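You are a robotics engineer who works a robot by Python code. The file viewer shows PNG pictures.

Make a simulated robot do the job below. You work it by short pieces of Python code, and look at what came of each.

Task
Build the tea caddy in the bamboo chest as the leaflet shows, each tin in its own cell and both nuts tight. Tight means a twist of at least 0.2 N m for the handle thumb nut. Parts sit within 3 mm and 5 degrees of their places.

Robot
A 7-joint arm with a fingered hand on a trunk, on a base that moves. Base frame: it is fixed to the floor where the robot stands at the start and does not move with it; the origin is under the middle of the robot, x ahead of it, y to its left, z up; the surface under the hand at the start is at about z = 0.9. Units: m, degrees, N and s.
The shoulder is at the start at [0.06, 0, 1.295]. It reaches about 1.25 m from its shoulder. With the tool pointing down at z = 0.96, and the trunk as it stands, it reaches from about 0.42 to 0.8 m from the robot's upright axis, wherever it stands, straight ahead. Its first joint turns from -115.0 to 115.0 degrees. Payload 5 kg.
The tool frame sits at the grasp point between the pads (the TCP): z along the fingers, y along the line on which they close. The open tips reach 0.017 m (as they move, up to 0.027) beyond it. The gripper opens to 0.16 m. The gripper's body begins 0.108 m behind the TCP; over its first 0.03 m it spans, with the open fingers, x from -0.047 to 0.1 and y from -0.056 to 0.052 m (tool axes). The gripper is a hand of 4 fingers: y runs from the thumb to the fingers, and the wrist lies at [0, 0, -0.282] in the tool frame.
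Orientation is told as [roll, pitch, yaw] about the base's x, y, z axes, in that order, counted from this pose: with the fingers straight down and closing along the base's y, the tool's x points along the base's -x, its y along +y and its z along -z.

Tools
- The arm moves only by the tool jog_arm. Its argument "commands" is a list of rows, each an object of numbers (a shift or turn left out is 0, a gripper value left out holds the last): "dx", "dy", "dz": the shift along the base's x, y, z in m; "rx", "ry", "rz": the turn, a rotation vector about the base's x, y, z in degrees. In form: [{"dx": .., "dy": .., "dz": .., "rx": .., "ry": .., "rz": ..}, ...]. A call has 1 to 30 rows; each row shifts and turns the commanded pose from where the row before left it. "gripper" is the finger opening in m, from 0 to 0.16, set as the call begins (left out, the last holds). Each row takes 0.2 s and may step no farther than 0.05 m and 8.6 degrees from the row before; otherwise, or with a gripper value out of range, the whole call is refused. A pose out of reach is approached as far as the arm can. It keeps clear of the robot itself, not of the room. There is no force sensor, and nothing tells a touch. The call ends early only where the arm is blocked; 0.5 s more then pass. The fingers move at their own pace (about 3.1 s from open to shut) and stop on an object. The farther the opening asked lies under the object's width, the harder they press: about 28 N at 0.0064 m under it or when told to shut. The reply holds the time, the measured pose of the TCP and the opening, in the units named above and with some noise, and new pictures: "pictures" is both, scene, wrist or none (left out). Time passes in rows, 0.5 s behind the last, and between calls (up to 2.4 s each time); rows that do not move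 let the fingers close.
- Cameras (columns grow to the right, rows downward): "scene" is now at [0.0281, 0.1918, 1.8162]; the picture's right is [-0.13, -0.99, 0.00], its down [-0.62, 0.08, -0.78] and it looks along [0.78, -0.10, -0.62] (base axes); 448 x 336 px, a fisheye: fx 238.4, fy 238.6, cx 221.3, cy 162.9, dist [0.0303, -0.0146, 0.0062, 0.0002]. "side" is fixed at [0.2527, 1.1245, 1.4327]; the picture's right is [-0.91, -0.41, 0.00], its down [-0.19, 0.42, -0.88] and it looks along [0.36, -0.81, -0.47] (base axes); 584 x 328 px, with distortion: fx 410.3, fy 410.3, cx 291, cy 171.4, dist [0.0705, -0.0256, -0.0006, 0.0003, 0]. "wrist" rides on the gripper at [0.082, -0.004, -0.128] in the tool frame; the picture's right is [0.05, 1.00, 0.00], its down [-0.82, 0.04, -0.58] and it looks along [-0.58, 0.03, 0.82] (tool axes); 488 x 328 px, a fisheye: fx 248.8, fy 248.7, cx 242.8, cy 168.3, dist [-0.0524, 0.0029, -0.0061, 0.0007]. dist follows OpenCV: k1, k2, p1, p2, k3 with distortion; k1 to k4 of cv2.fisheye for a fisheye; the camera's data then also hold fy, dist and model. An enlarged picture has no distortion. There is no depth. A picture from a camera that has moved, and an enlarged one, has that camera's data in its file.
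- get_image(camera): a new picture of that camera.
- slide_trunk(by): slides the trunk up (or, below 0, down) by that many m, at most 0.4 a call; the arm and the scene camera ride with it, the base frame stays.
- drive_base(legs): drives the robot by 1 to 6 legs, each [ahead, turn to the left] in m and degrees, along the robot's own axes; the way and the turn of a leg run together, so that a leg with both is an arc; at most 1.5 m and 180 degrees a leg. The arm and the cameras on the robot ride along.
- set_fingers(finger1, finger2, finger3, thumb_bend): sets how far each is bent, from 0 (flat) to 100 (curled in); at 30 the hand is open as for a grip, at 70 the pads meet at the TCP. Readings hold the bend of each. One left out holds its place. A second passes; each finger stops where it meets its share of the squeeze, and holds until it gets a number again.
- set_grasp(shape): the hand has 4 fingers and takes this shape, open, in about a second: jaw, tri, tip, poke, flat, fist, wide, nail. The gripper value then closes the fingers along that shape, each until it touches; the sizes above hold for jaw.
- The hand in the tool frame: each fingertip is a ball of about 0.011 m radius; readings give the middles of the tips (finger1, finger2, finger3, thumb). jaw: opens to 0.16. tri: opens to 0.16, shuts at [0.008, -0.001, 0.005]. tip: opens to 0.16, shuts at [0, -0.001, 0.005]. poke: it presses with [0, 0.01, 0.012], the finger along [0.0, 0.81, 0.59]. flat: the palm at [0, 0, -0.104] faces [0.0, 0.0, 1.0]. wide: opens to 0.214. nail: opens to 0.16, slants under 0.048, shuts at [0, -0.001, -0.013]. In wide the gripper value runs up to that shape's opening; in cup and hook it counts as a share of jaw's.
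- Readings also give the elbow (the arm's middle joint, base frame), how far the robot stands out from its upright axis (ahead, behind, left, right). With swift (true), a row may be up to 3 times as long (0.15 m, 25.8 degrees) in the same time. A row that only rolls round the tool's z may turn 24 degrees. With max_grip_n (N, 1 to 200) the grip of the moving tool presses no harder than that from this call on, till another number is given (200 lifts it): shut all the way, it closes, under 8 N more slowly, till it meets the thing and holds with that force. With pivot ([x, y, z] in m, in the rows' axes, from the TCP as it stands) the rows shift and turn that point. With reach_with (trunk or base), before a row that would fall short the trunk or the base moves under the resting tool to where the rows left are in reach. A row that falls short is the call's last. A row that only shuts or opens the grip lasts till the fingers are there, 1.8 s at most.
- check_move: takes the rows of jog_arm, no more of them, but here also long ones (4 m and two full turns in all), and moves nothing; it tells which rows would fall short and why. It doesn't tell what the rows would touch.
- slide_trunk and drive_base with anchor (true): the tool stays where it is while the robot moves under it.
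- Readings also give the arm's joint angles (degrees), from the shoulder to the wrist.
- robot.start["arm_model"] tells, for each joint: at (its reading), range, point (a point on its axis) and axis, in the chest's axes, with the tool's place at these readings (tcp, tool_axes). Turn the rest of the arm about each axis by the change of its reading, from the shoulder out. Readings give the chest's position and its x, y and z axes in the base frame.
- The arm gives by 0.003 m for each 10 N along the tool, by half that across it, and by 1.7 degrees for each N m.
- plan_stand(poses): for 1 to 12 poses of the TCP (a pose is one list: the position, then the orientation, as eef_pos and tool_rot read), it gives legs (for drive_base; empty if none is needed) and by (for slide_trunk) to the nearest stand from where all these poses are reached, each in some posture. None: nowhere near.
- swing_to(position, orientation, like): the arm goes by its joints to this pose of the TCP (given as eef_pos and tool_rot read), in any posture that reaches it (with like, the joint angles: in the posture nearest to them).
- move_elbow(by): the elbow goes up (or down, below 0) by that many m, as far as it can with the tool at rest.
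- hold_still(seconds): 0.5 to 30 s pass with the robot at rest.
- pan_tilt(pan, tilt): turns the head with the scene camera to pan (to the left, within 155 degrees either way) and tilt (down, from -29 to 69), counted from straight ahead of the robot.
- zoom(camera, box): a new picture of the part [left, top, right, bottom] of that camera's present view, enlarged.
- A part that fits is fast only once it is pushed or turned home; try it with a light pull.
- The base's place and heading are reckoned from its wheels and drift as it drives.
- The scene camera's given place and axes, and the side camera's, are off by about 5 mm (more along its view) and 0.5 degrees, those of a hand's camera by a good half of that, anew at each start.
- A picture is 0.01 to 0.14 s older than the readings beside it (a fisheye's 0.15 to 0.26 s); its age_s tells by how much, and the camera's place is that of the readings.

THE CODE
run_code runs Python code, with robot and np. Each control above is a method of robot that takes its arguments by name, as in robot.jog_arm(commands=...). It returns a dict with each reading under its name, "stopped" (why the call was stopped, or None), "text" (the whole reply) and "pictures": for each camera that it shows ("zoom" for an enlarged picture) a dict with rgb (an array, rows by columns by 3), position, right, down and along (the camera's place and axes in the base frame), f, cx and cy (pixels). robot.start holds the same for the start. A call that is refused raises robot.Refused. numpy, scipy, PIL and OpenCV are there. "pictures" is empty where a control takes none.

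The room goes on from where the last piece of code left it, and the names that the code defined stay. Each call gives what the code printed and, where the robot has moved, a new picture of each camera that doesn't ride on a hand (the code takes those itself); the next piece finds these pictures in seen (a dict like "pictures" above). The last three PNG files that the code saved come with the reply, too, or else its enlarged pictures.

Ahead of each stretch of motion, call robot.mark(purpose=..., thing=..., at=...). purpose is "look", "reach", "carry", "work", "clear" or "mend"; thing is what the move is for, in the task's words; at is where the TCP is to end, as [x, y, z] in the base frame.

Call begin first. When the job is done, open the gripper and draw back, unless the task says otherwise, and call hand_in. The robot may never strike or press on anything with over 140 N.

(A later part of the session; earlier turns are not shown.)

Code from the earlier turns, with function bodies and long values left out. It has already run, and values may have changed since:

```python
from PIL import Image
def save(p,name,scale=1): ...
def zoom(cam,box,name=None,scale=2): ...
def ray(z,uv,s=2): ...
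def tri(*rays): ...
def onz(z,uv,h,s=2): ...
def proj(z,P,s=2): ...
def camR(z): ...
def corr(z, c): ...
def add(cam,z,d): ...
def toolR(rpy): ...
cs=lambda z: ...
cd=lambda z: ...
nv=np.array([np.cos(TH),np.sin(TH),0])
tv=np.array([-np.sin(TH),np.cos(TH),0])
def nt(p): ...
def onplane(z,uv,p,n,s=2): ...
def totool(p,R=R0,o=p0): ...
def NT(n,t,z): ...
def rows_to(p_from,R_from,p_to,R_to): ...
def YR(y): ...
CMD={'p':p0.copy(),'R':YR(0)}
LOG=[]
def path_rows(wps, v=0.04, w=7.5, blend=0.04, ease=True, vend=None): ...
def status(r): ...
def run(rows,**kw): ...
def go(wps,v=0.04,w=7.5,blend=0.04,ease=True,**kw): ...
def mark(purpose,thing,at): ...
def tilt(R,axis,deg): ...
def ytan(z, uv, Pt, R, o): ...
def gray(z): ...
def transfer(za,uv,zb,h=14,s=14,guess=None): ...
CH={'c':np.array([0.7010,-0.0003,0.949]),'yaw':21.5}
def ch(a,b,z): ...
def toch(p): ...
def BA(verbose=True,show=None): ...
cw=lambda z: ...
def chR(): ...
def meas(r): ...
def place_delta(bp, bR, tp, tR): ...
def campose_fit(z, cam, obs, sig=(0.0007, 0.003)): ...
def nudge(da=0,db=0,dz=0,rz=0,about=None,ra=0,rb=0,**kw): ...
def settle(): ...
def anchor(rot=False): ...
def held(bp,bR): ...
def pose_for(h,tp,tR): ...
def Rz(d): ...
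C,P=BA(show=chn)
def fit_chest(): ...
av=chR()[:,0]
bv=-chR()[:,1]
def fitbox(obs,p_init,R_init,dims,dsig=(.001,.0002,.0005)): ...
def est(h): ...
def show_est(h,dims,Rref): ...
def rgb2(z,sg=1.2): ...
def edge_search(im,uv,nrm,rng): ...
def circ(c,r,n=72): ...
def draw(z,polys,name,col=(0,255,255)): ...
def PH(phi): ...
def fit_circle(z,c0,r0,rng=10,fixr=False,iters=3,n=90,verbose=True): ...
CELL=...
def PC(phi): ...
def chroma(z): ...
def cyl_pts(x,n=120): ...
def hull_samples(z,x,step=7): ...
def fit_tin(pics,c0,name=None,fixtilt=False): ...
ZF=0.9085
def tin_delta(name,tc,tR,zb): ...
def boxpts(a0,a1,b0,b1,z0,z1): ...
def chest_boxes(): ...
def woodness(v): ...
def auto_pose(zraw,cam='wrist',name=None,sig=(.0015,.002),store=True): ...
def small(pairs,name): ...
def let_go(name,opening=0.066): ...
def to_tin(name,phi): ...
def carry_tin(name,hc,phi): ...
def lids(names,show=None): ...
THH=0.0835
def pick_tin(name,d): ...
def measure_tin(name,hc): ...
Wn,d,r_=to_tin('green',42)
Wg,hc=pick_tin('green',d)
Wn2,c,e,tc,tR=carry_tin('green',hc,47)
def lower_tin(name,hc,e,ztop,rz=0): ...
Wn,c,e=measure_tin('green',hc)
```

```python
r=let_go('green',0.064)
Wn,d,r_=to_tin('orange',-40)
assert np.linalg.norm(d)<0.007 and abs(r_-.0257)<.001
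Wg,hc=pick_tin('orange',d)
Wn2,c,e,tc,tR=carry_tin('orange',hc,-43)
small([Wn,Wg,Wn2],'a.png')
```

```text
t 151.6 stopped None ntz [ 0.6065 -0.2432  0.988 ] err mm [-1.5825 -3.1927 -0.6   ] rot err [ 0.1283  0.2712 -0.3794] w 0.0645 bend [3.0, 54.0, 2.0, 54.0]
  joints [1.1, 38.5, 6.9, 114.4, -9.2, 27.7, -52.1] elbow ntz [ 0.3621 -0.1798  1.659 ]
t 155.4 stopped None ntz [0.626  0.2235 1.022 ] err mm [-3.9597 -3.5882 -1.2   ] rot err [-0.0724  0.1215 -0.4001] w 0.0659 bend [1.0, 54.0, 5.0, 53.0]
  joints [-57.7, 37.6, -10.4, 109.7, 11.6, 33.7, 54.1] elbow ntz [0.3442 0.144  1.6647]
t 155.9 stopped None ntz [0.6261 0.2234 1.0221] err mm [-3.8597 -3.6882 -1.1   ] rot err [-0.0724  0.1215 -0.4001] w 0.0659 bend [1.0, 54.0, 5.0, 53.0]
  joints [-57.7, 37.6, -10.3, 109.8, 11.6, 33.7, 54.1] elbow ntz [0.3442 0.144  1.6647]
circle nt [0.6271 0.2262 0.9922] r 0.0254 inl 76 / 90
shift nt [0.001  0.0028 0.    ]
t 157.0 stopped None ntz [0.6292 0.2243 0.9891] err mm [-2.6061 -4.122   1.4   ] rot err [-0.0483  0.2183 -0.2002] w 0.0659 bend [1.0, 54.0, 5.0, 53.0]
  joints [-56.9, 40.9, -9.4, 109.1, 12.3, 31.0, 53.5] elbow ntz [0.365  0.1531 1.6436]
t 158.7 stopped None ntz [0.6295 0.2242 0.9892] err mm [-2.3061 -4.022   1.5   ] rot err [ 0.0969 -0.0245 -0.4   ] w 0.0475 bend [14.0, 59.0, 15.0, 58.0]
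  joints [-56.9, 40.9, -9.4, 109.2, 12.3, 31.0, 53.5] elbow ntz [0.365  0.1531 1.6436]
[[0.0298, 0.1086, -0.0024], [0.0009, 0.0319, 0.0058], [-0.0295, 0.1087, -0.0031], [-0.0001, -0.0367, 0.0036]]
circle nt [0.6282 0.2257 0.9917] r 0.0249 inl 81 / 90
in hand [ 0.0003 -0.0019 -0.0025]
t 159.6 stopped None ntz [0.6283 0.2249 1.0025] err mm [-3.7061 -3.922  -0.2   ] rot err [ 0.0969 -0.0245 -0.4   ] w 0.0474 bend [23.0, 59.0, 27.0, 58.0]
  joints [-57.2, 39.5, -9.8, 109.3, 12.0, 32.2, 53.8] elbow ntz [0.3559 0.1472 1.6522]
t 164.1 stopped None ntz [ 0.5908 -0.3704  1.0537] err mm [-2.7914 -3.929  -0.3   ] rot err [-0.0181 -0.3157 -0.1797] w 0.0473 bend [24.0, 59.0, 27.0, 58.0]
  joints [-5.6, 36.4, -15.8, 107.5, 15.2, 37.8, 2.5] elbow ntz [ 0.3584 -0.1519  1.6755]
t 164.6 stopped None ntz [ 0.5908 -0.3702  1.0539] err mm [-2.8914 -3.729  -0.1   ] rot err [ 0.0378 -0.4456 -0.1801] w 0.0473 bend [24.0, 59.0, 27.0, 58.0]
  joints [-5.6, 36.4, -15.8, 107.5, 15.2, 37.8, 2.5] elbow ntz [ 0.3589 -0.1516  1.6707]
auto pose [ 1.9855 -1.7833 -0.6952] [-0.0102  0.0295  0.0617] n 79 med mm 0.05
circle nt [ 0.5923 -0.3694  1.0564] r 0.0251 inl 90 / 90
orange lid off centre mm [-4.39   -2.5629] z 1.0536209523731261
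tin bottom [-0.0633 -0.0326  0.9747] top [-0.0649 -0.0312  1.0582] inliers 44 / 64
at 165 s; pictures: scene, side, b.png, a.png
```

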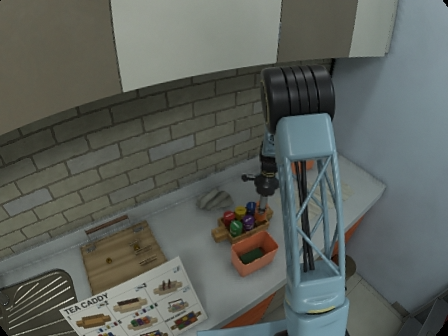

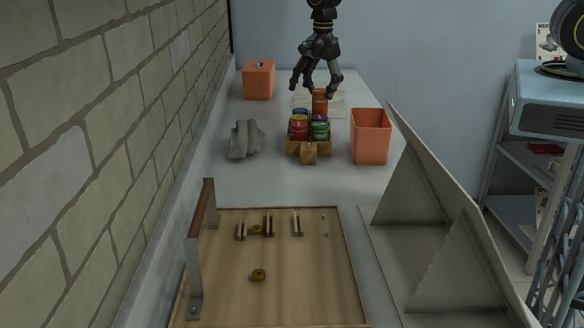

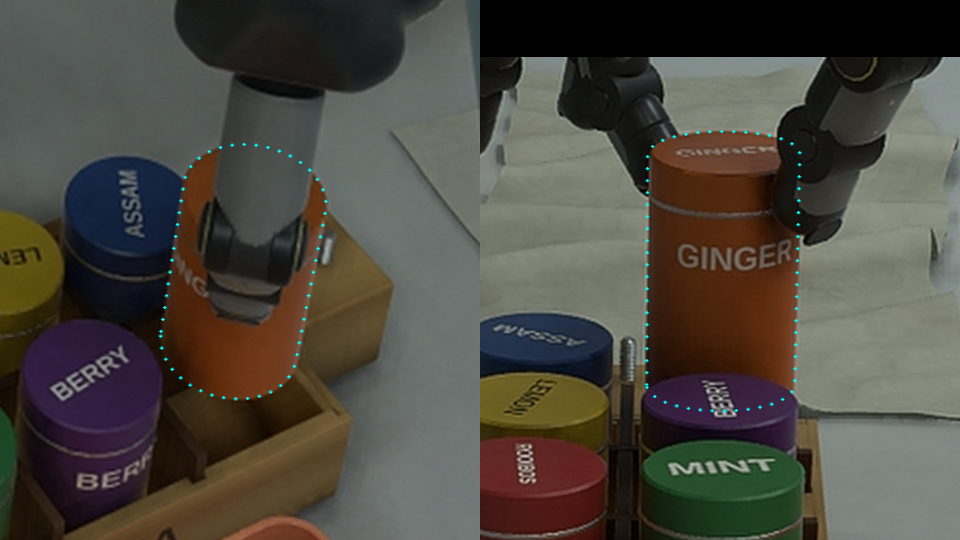

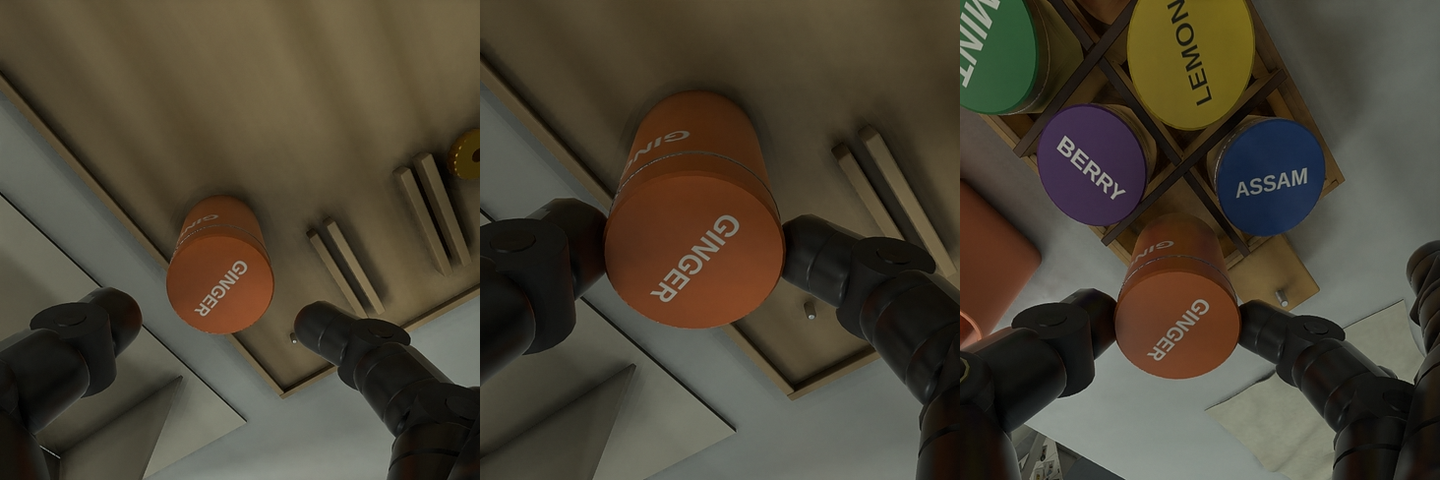

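```python
Wn,c,e=lower_tin('orange',hc,np.array([-.002,-.001]),1.0578)
lids(['orange'])
small([Wn,zoom('side',[280,90,340,160]),zoom('scene',[218,188,272,242])],'a.png')
```

```text
t 167.0 stopped None ntz [ 0.5929 -0.3674  0.9882] err mm [-2.4935 -2.5559  1.    ] rot err [ 0.0378 -0.4456 -0.1801] w 0.0474 bend [24.0, 59.0, 27.0, 57.0]
  joints [-4.0, 42.0, -13.4, 107.7, 17.0, 31.8, 1.3] elbow ntz [ 0.3894 -0.1718  1.6416]
[[0.0298, 0.0979, 0.0033], [0.0009, 0.0319, 0.0058], [-0.0304, 0.0945, 0.0044], [-0.0001, -0.0367, 0.0036]]
auto pose [ -0.0908 -13.9057   5.2385] [ 0.04   -0.0221  0.2107] n 48 med mm 0.23
circle nt [ 0.593  -0.3649  0.9907] r 0.0261 inl 49 / 90
orange lid off centre mm [ 2.3678 -0.2714] z 0.9923702715265194
orange scene a,b [0.351  0.9763] side a,b [0.3093 0.4371]
at 167 s; pictures: scene, side, a.png
```

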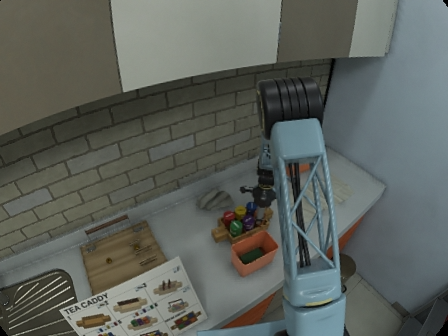

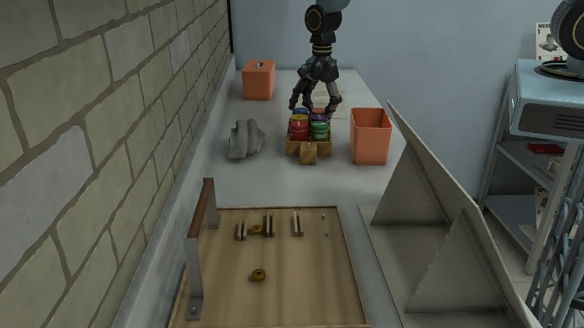

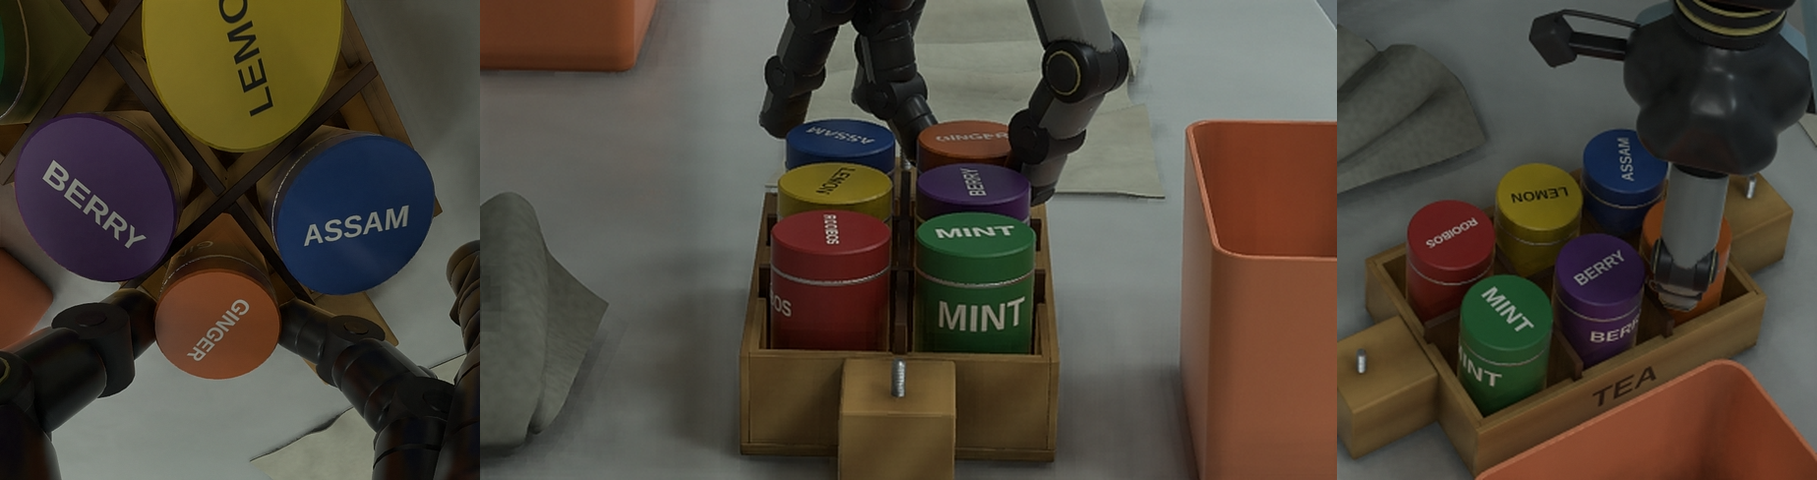

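```python
C['K'].pop(tuple(Wn['position']),None)
r=let_go('orange',0.064)
r=go([(CMD['p']+[0,0,.05],CMD['R']),(CMD['p']+[0,0,.10]+0.06*tv+0.025*nv,PH(-25))],blend=0.03)
r=robot.set_grasp(shape='jaw'); status(r)
lids(list(CELL),'c.png')
Shd=zoom('scene',[78,205,142,262],'a.png'); Dhd=zoom('side',[150,172,260,326],'b.png')
```

```text
t 168.7 stopped None ntz [ 0.5922 -0.3682  0.987 ] err mm [-2.6935 -3.5559 -0.2   ] rot err [ 0.     -0.     -0.1794] w 0.065 bend [4.0, 54.0, 2.0, 53.0]
  joints [-4.0, 42.2, -13.5, 107.4, 16.9, 32.4, 1.4] elbow ntz [ 0.391  -0.1722  1.6376]
t 170.5 stopped None ntz [ 0.6185 -0.3073  1.0881] err mm [-1.9611 -2.2428  0.9   ] rot err [ 0.0031 -0.2    -0.2   ] w 0.065 bend [1.0, 54.0, 1.0, 53.0]
  joints [-8.6, 32.4, -11.5, 108.2, 9.4, 40.1, -9.2] elbow ntz [ 0.34   -0.1276  1.6917]
t 171.4 stopped None ntz [ 0.6185 -0.3073  1.088 ] err mm [-1.9611 -2.2428  0.8   ] rot err [ 0.003 -0.2   -0.3  ] w 0.1589 bend [29.0, 31.0, 29.0, 32.0]
  joints [-8.6, 32.4, -11.5, 108.1, 9.5, 40.1, -9.1] elbow ntz [ 0.34   -0.1276  1.6917]
red scene a,b [-0.2125 -0.0563] side a,b [-1.667  -0.7411]
yellow scene a,b [0.9102 0.4659] side a,b [-2.6834 -0.1602]
blue scene a,b [-4.0596  4.1191] side a,b [-1.8027 -0.4876]
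green scene a,b [-0.6366  0.22  ] side a,b [-1.2548 -0.5064]
purple scene a,b [-0.9519  0.9488] side a,b [-2.519  -0.2146]
orange scene a,b [0.0299 0.6839] side a,b [-0.9394 -0.2079]
at 171 s; pictures: scene, side, c.png, a.png, b.png
```

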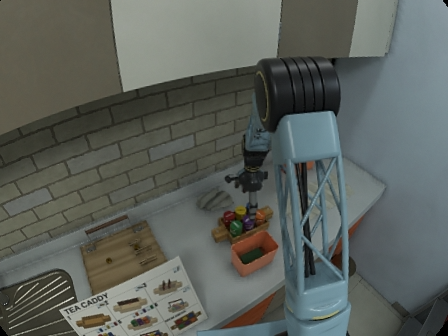

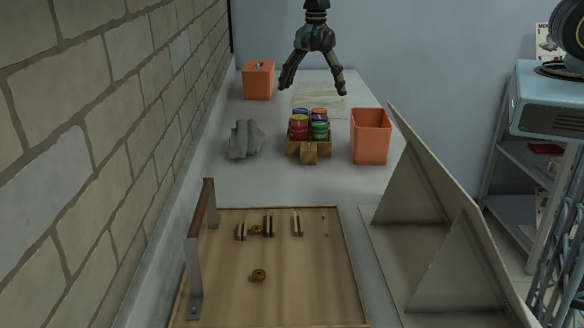

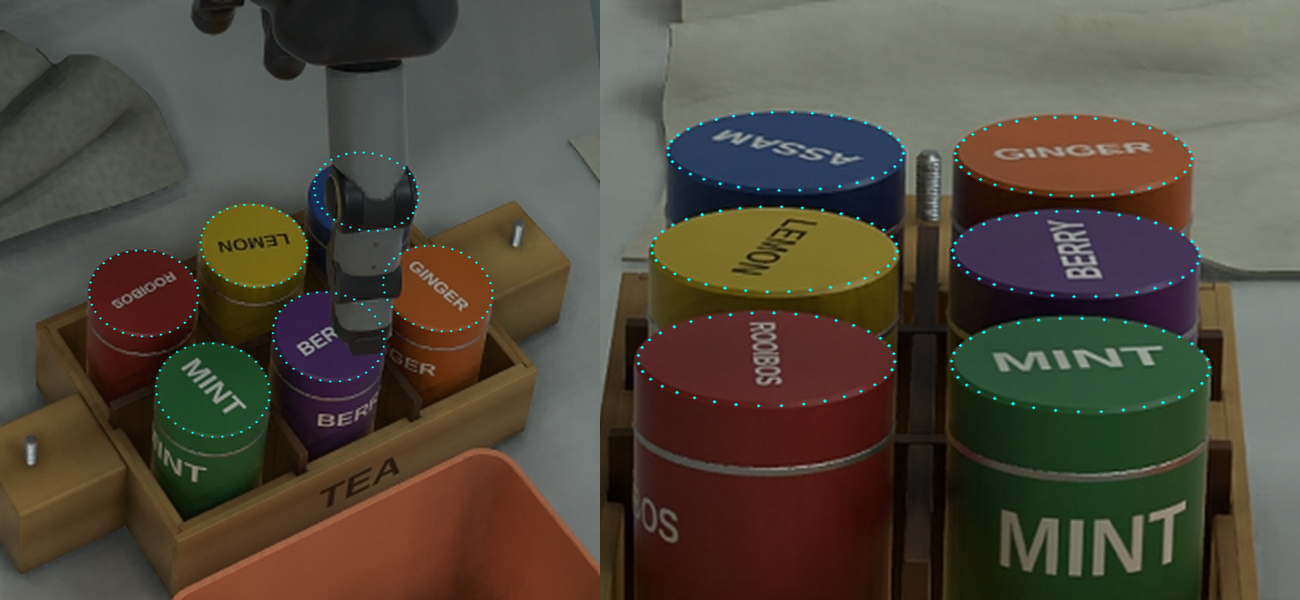

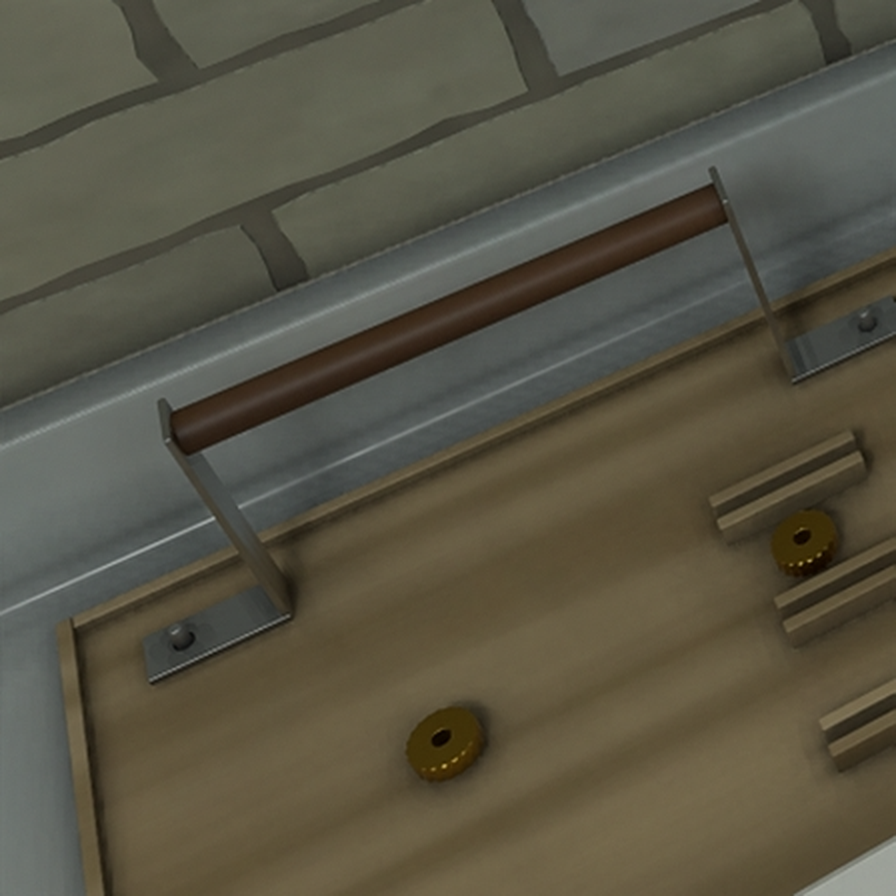

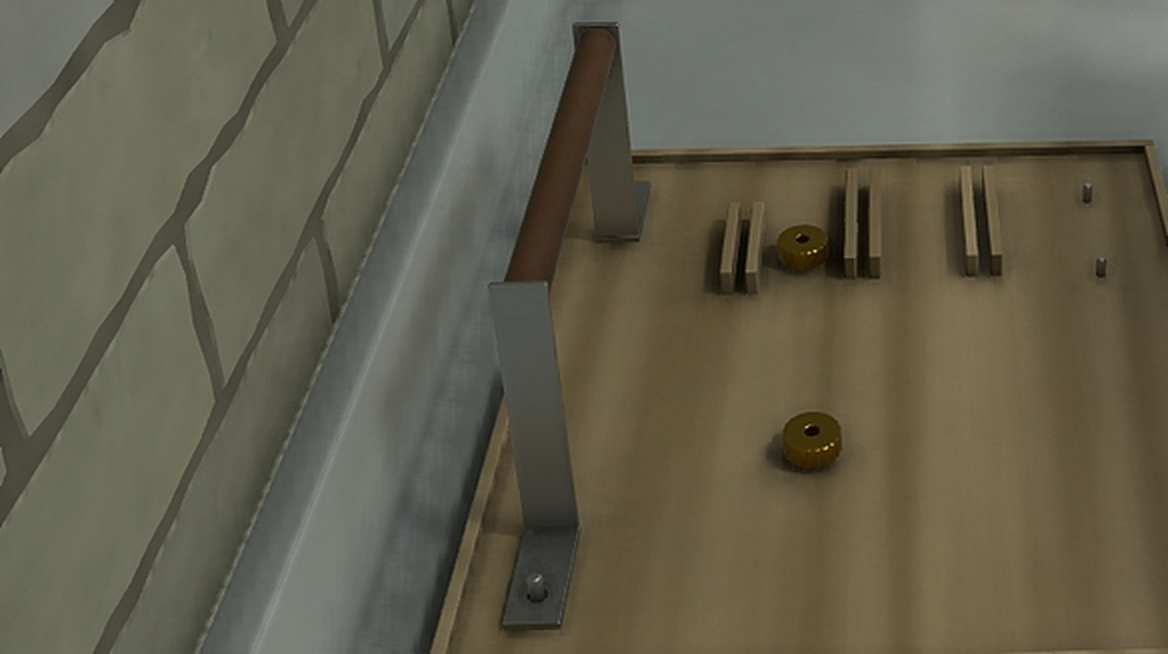

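```python
HP={}
for n,a,b in [('LtB',(163,399),(490,283)),('LtF',(169,441),(548,282)),('RtB',(712,169),(573,23)),('RtF',(726,202),(618,22)),('LoF',(151,682),(562,624)),('LoB',(144,638),(502,625)),('LiF',(289,616),(579,527)),('RiF',(793,380),(639,238)),('Lhole',(182,639),(536,594)),('nutA',(441,738),(812,430)),('nutB',(801,537),(802,238))]:
    p,e=tri(ray(cs(Shd),a),ray(cd(Dhd),b)); HP[n]=p; print(n,nt(p),e*1000)
print('Rhole',nt(onz(cs(Shd),(867,323),.9115)))
for uv in [(198,654),(455,45),(340,315)]: print('backsplash top',nt(onz(cd(Dhd),uv,.94)),nt(onz(cd(Dhd),uv,.96)))
for uv in [(0,405),(896,20)]: print('scene',nt(onz(cs(Shd),uv,.94)),nt(onz(cs(Shd),uv,.96)))
```

```text
LtB [0.8771 0.3611 1.0345] [0.4047 0.4047]
LtF [0.8556 0.3611 1.0345] [0.2773 0.2773]
RtB [0.8786 0.1583 1.0349] [0.7075 0.7075]
RtF [0.8576 0.1579 1.0351] [0.3798 0.3798]
LoF [0.8553 0.4107 0.911 ] [0.1208 0.1208]
LoB [0.8776 0.4111 0.9112] [0.5478 0.5478]
LiF [0.8564 0.3609 0.9116] [0.4056 0.4056]
RiF [0.8585 0.1589 0.9114] [0.2402 0.2402]
Lhole [0.867  0.3978 0.9134] [0.3475 0.3475]
nutA [0.7633 0.3168 0.9211] [0.4656 0.4656]
nutB [0.774  0.1769 0.9216] [0.5004 0.5004]
Rhole [0.8709 0.1224 0.9115]
backsplash top [0.9743 0.4473 0.94  ] [0.964  0.4656 0.96  ]
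backsplash top [0.9812 0.005  0.94  ] [0.9706 0.0412 0.96  ]
backsplash top [0.9778 0.2548 0.94  ] [0.9673 0.2809 0.96  ]
scene [1.0013 0.4436 0.94  ] [0.9812 0.4371 0.96  ]
scene [1.0162 0.058  0.94  ] [0.9957 0.0602 0.96  ]
at 171 s; pictures: none, as the robot has not moved
```

```python
Rh=YR(-63.5); pg=NT(.8685,.260,1.028)
mark('reach','handle',pg)
bias=np.array([0.002,0.0028,0])
r=go([(NT(.80,.12,1.10)+bias,PH(-5)),(pg+bias+[0,0,.065],Rh),(pg+bias+[0,0,.035],Rh)],gripper=0.04,blend=0.08)
r=settle()
Wn=zoom('wrist',[110,0,390,280],'a.png'); D=zoom('side',[150,120,270,240],'b.png')
```

```text
t 175.4 stopped None ntz [0.868  0.2592 1.0639] err mm [-2.1261 -3.7118  0.9   ] rot err [ 0.0451  0.134  -0.1999] w 0.0406 bend [60.0, 60.0, 60.0, 60.0]
  joints [-46.8, 56.6, -2.9, 62.9, 2.9, 60.5, 17.4] elbow ntz [0.467  0.1287 1.536 ]
t 175.9 stopped None ntz [0.8678 0.2592 1.064 ] err mm [-2.3261 -3.8118  1.    ] rot err [ 0.0896  0.0445 -0.2   ] w 0.0406 bend [60.0, 60.0, 60.0, 60.0]
  joints [-46.8, 56.5, -2.9, 63.1, 2.9, 60.4, 17.4] elbow ntz [0.467  0.1279 1.5339]
at 176 s; pictures: scene, side, a.png, b.png
```

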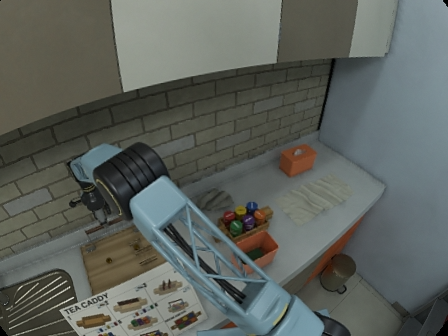

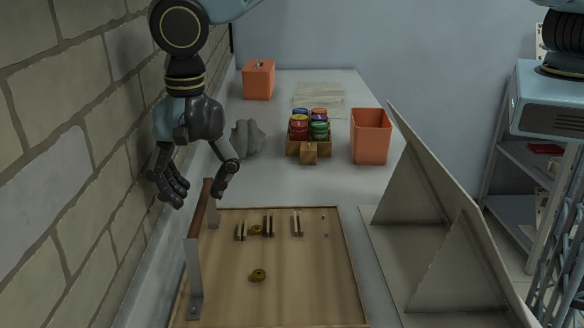

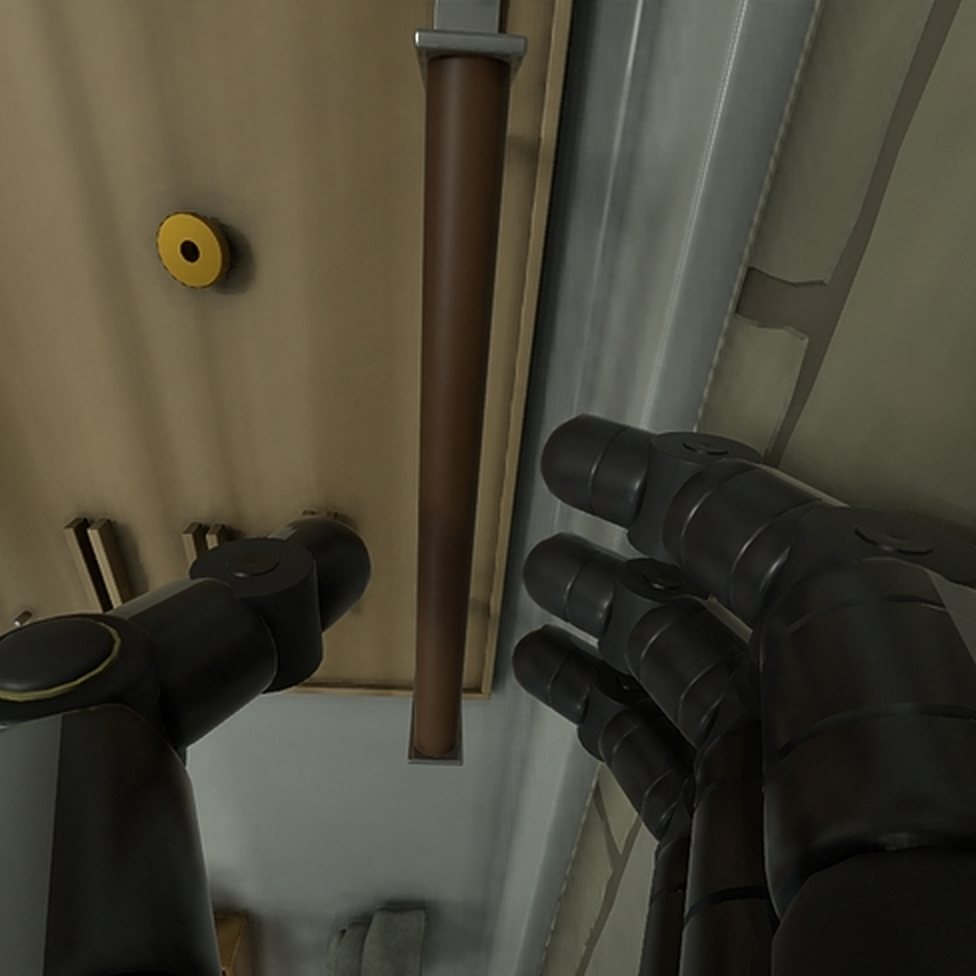

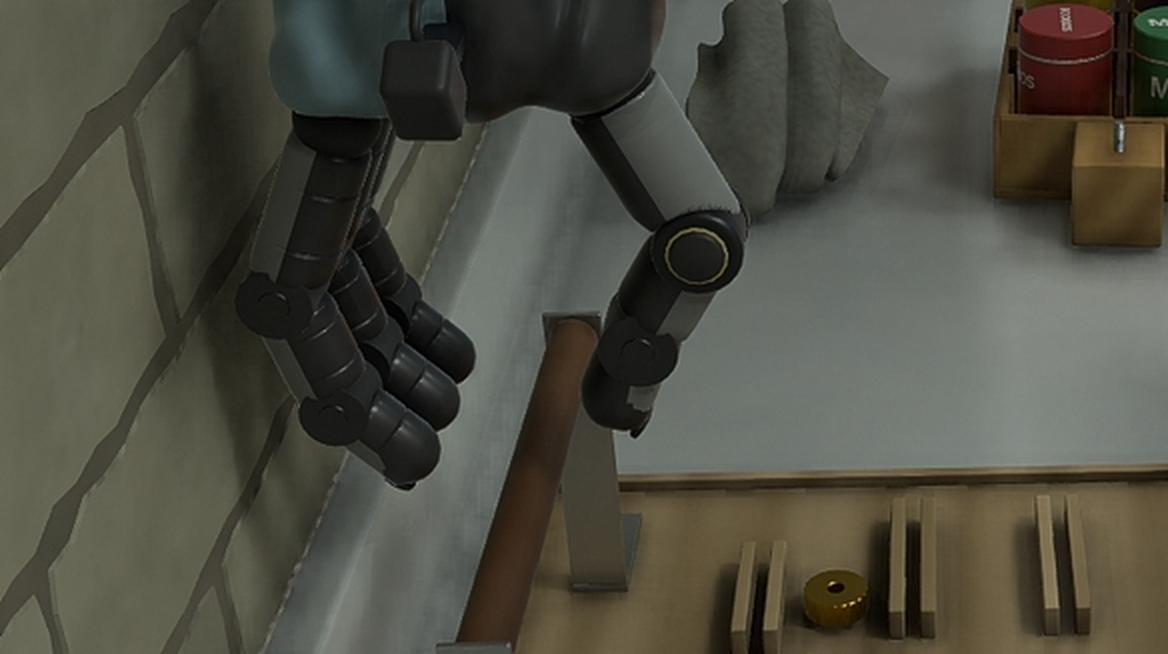

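```python
z=cw(Wn); pm,Rm=meas(LOG[-1][1])
E=[onz(z,uv,1.0348) for uv in [(415,30),(528,36),(408,764),(462,764)]]; print([nt(e) for e in E])
cen=np.mean(E,0); d=cen+0.001*nv-pm; d[2]=0; print(nt(d))
pg=CMD['p']+d; pg[2]=1.0275
r=go([(pg+[0,0,.018],Rh),(pg,Rh)],v=0.015,blend=0.008)
r=run([{}],gripper=0.0,max_grip_n=20); print(r['fingertips'])
D0=zoom('side',[150,172,260,326])
mark('carry','handle',ch(0,0,1.069))
r=go([(CMD['p']+[0,0,.02],CMD['R'])],v=0.008,ease=False)
r=settle(); print(r['fingertips'])
D=zoom('side',[150,162,260,326]); Wn=zoom('wrist',[110,0,390,280])
small([D0,D],'a.png'); small([Wn],'b.png')
```

```text
[array([0.8556, 0.3629, 1.0348]), array([0.877 , 0.3633, 1.0348]), array([0.8569, 0.1583, 1.0348]), array([0.878 , 0.1595, 1.0348])]
[0.0001 0.0017 0.    ]
t 177.2 stopped None ntz [0.8692 0.2611 1.0285] err mm [-1.1801 -3.1372  1.    ] rot err [ 0.0896  0.0445 -0.2   ] w 0.0406 bend [60.0, 60.0, 60.0, 60.0]
  joints [-46.8, 58.7, -2.7, 63.3, 2.9, 58.0, 17.5] elbow ntz [0.4754 0.1314 1.5184]
t 178.9 stopped None ntz [0.8693 0.2615 1.0288] err mm [-1.2801 -2.7372  1.3   ] rot err [ 0.0896  0.0445 -0.2   ] w 0.0144 bend [68.0, 68.0, 68.0, 65.0]
  joints [-46.8, 58.7, -2.7, 63.2, 2.9, 58.0, 17.5] elbow ntz [0.4754 0.1314 1.5184]
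[[0.0295, 0.0152, 0.0054], [-0.0005, 0.0154, 0.0063], [-0.0292, 0.015, 0.0056], [-0.0005, -0.0202, 0.0044]]
t 180.1 stopped None ntz [0.8685 0.261  1.0493] err mm [-1.7801 -3.5372  1.8   ] rot err [ 0.0896  0.0445 -0.2   ] w 0.014 bend [68.0, 68.0, 68.0, 66.0]
  joints [-46.8, 57.4, -2.7, 63.2, 2.8, 59.3, 17.6] elbow ntz [0.4692 0.1313 1.5251]
t 180.6 stopped None ntz [0.8686 0.2604 1.0497] err mm [-1.4801 -4.0372  2.2   ] rot err [ 0.0896  0.0445 -0.2   ] w 0.014 bend [68.0, 68.0, 68.0, 66.0]
  joints [-46.8, 57.4, -2.7, 63.2, 2.8, 59.4, 17.6] elbow ntz [0.4699 0.1269 1.527 ]
[[0.0295, 0.0152, 0.0054], [-0.0005, 0.0154, 0.0063], [-0.0292, 0.015, 0.0056], [0.0001, -0.02, 0.0042]]
at 181 s; pictures: scene, side, a.png, b.png
```

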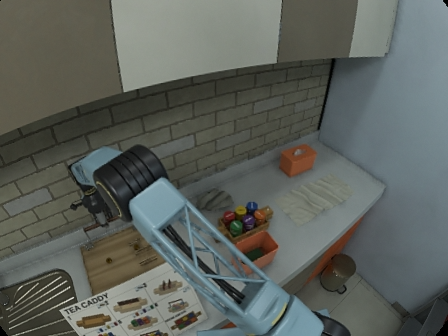

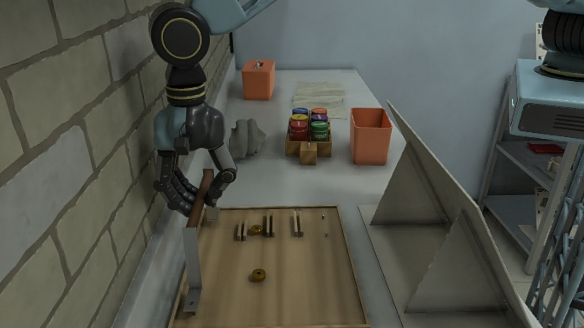

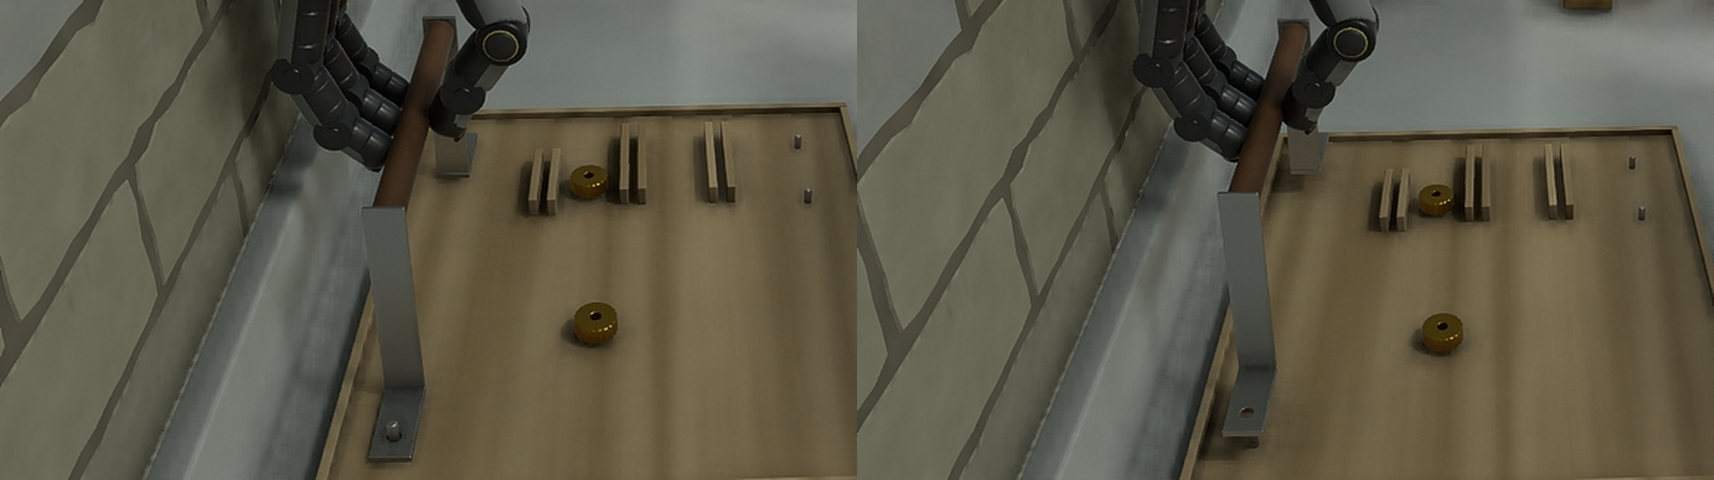

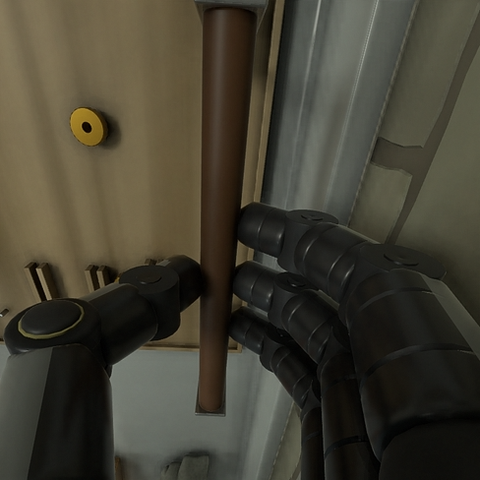

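```python
Rc=YR(CH['yaw']-90+0.15); bias=np.array([0.002,0.0035,0])
ph=ch(0,0.0015,1.0925)+bias
r=go([(np.r_[CMD['p'][:2],1.14]-0.01*nv,CMD['R']),(np.r_[ph[:2],1.14],Rc),(ph,Rc)],v=0.033,blend=0.02)
r=settle(); print(r['fingertips'])
Sa=zoom('scene',[207,180,283,256],'a.png'); Da=zoom('side',[290,85,330,155],'b.png'); Wn=zoom('wrist',[205,0,295,20],'c.png')
```

```text
t 185.9 stopped None ntz [ 0.6313 -0.3064  1.0937] err mm [-2.6087 -2.9481  1.2   ] rot err [ 0.1863  0.0729 -0.3294] w 0.0139 bend [68.0, 68.0, 68.0, 66.0]
  joints [-6.0, 32.8, -7.6, 106.1, 6.4, 41.4, -26.4] elbow ntz [ 0.3408 -0.1372  1.6912]
t 186.4 stopped None ntz [ 0.6304 -0.3059  1.0936] err mm [-3.6087 -2.8481  1.1   ] rot err [ 0.0931  0.0364 -0.3294] w 0.0139 bend [68.0, 68.0, 68.0, 66.0]
  joints [-6.0, 32.7, -7.7, 106.2, 6.4, 41.4, -26.5] elbow ntz [ 0.3408 -0.1372  1.6912]
[[0.0295, 0.0152, 0.0054], [-0.0005, 0.0154, 0.0063], [-0.0298, 0.0146, 0.0053], [0.0001, -0.02, 0.0042]]
at 186 s; pictures: scene, side, a.png, b.png, c.png
```

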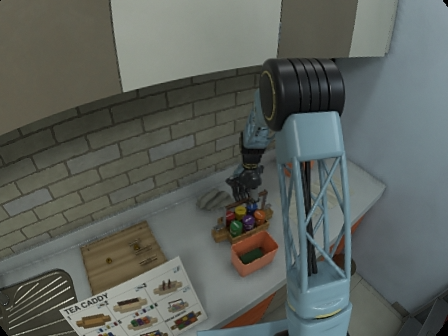

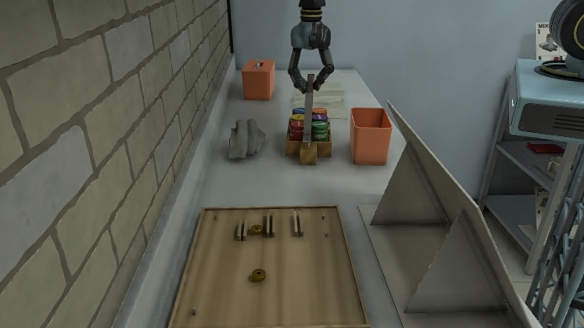

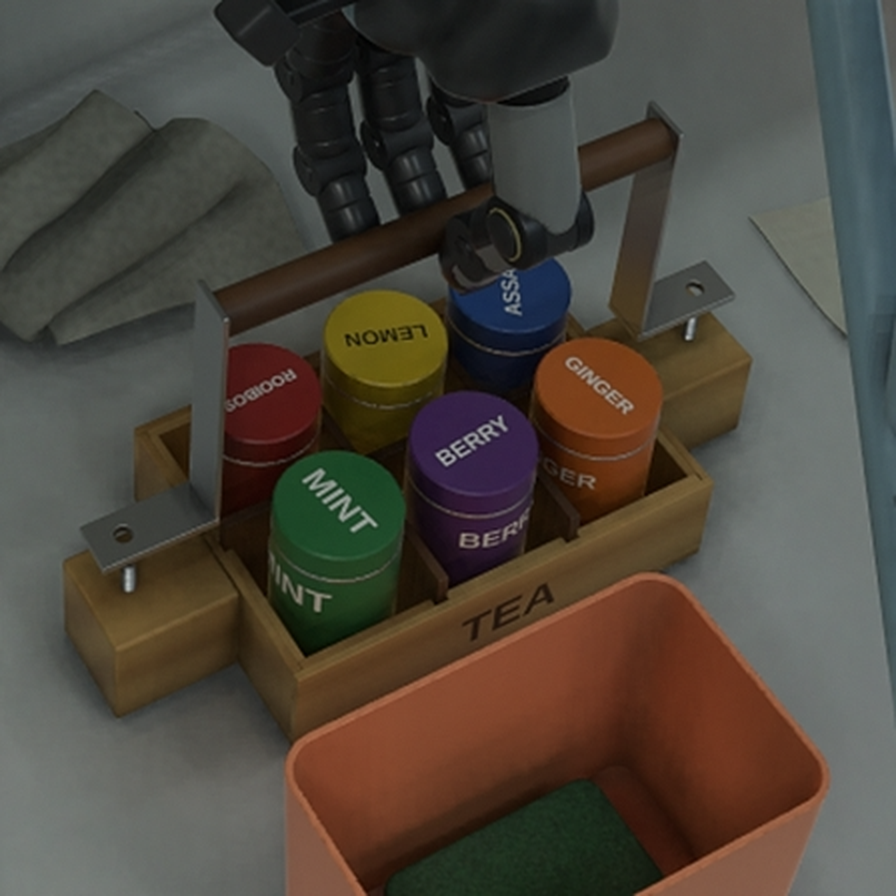

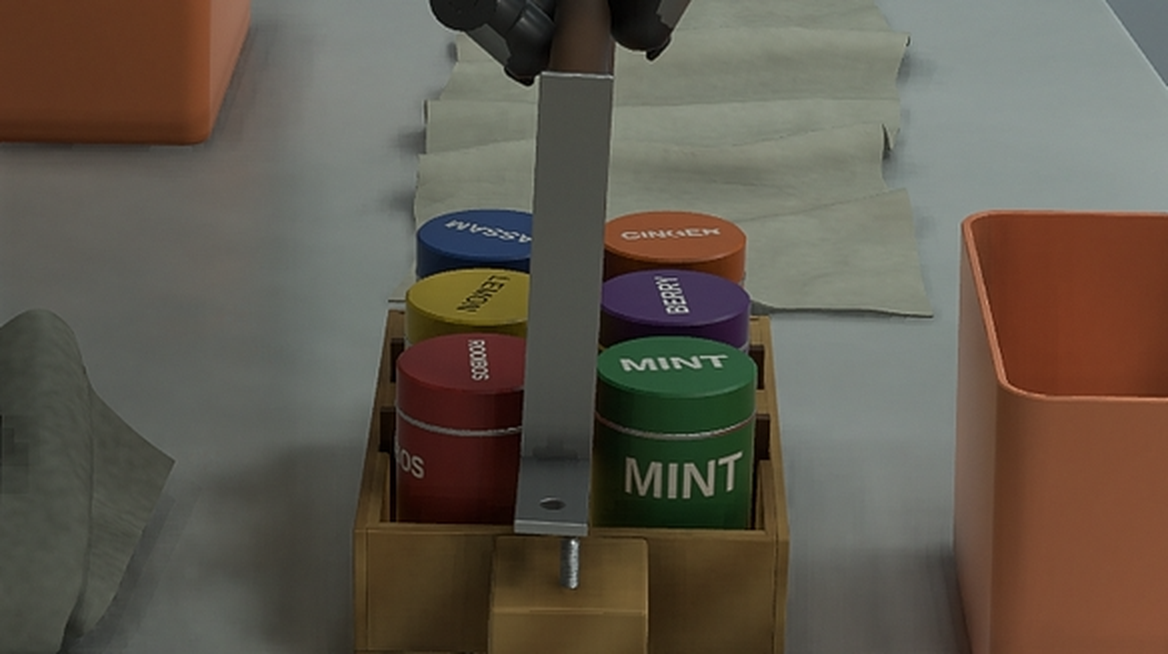

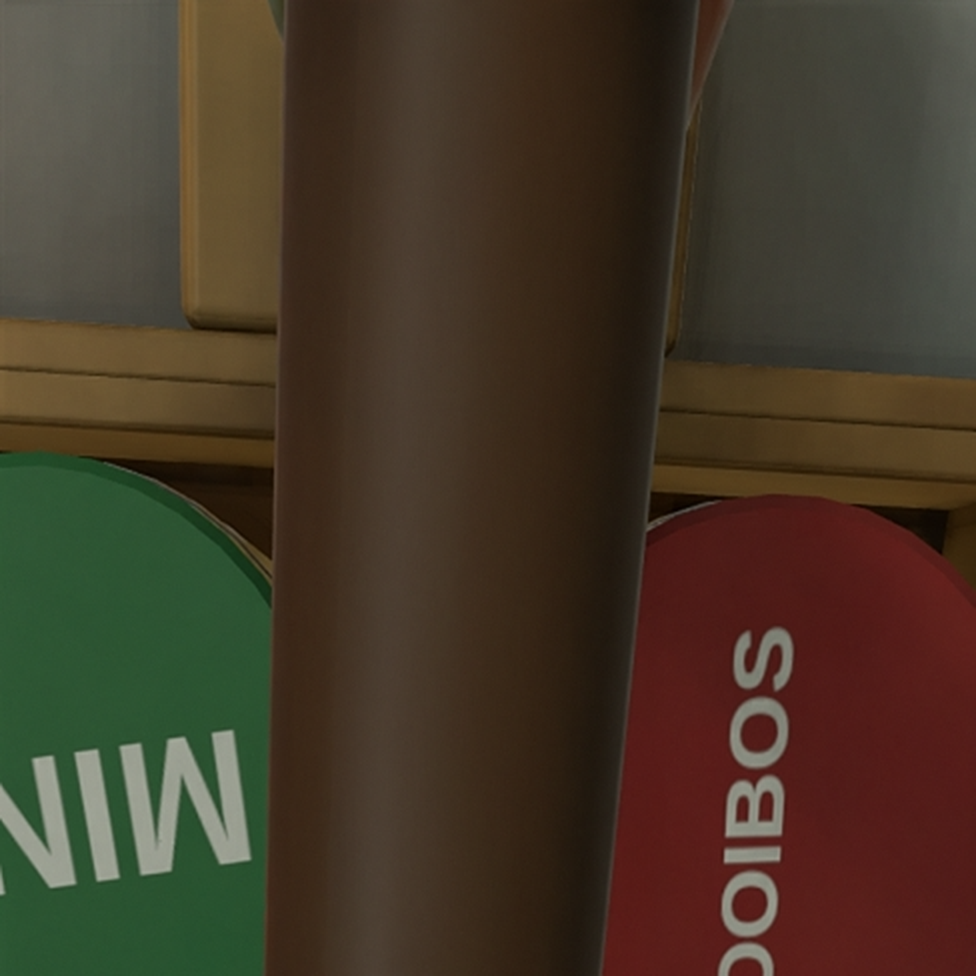

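```python
def crop(z,c,half,k):
    im=Image.fromarray(np.asarray(z['rgb']).astype(np.uint8)); x0,y0=int(c[0]/2-half/2),int(c[1]/2-half/2)
    print('crop origin (2x px)',2*x0,2*y0,'zoom',k/2)
    return np.array(im.crop((x0,y0,x0+half,y0+half)).resize((half*k,half*k),Image.BICUBIC))
Image.fromarray(np.hstack([crop(Sa,(140,545),80,8),crop(Sa,(685,300),80,8)])).save('a.png')
Wn=zoom('wrist',[135,0,365,8],'b.png'); Wf=zoom('wrist',[190,200,300,290]); small([Wf],'c.png')
```

```text
crop origin (2x px) 60 464 zoom 4.0
crop origin (2x px) 604 220 zoom 4.0
at 186 s; pictures: a.png, b.png, c.png
```

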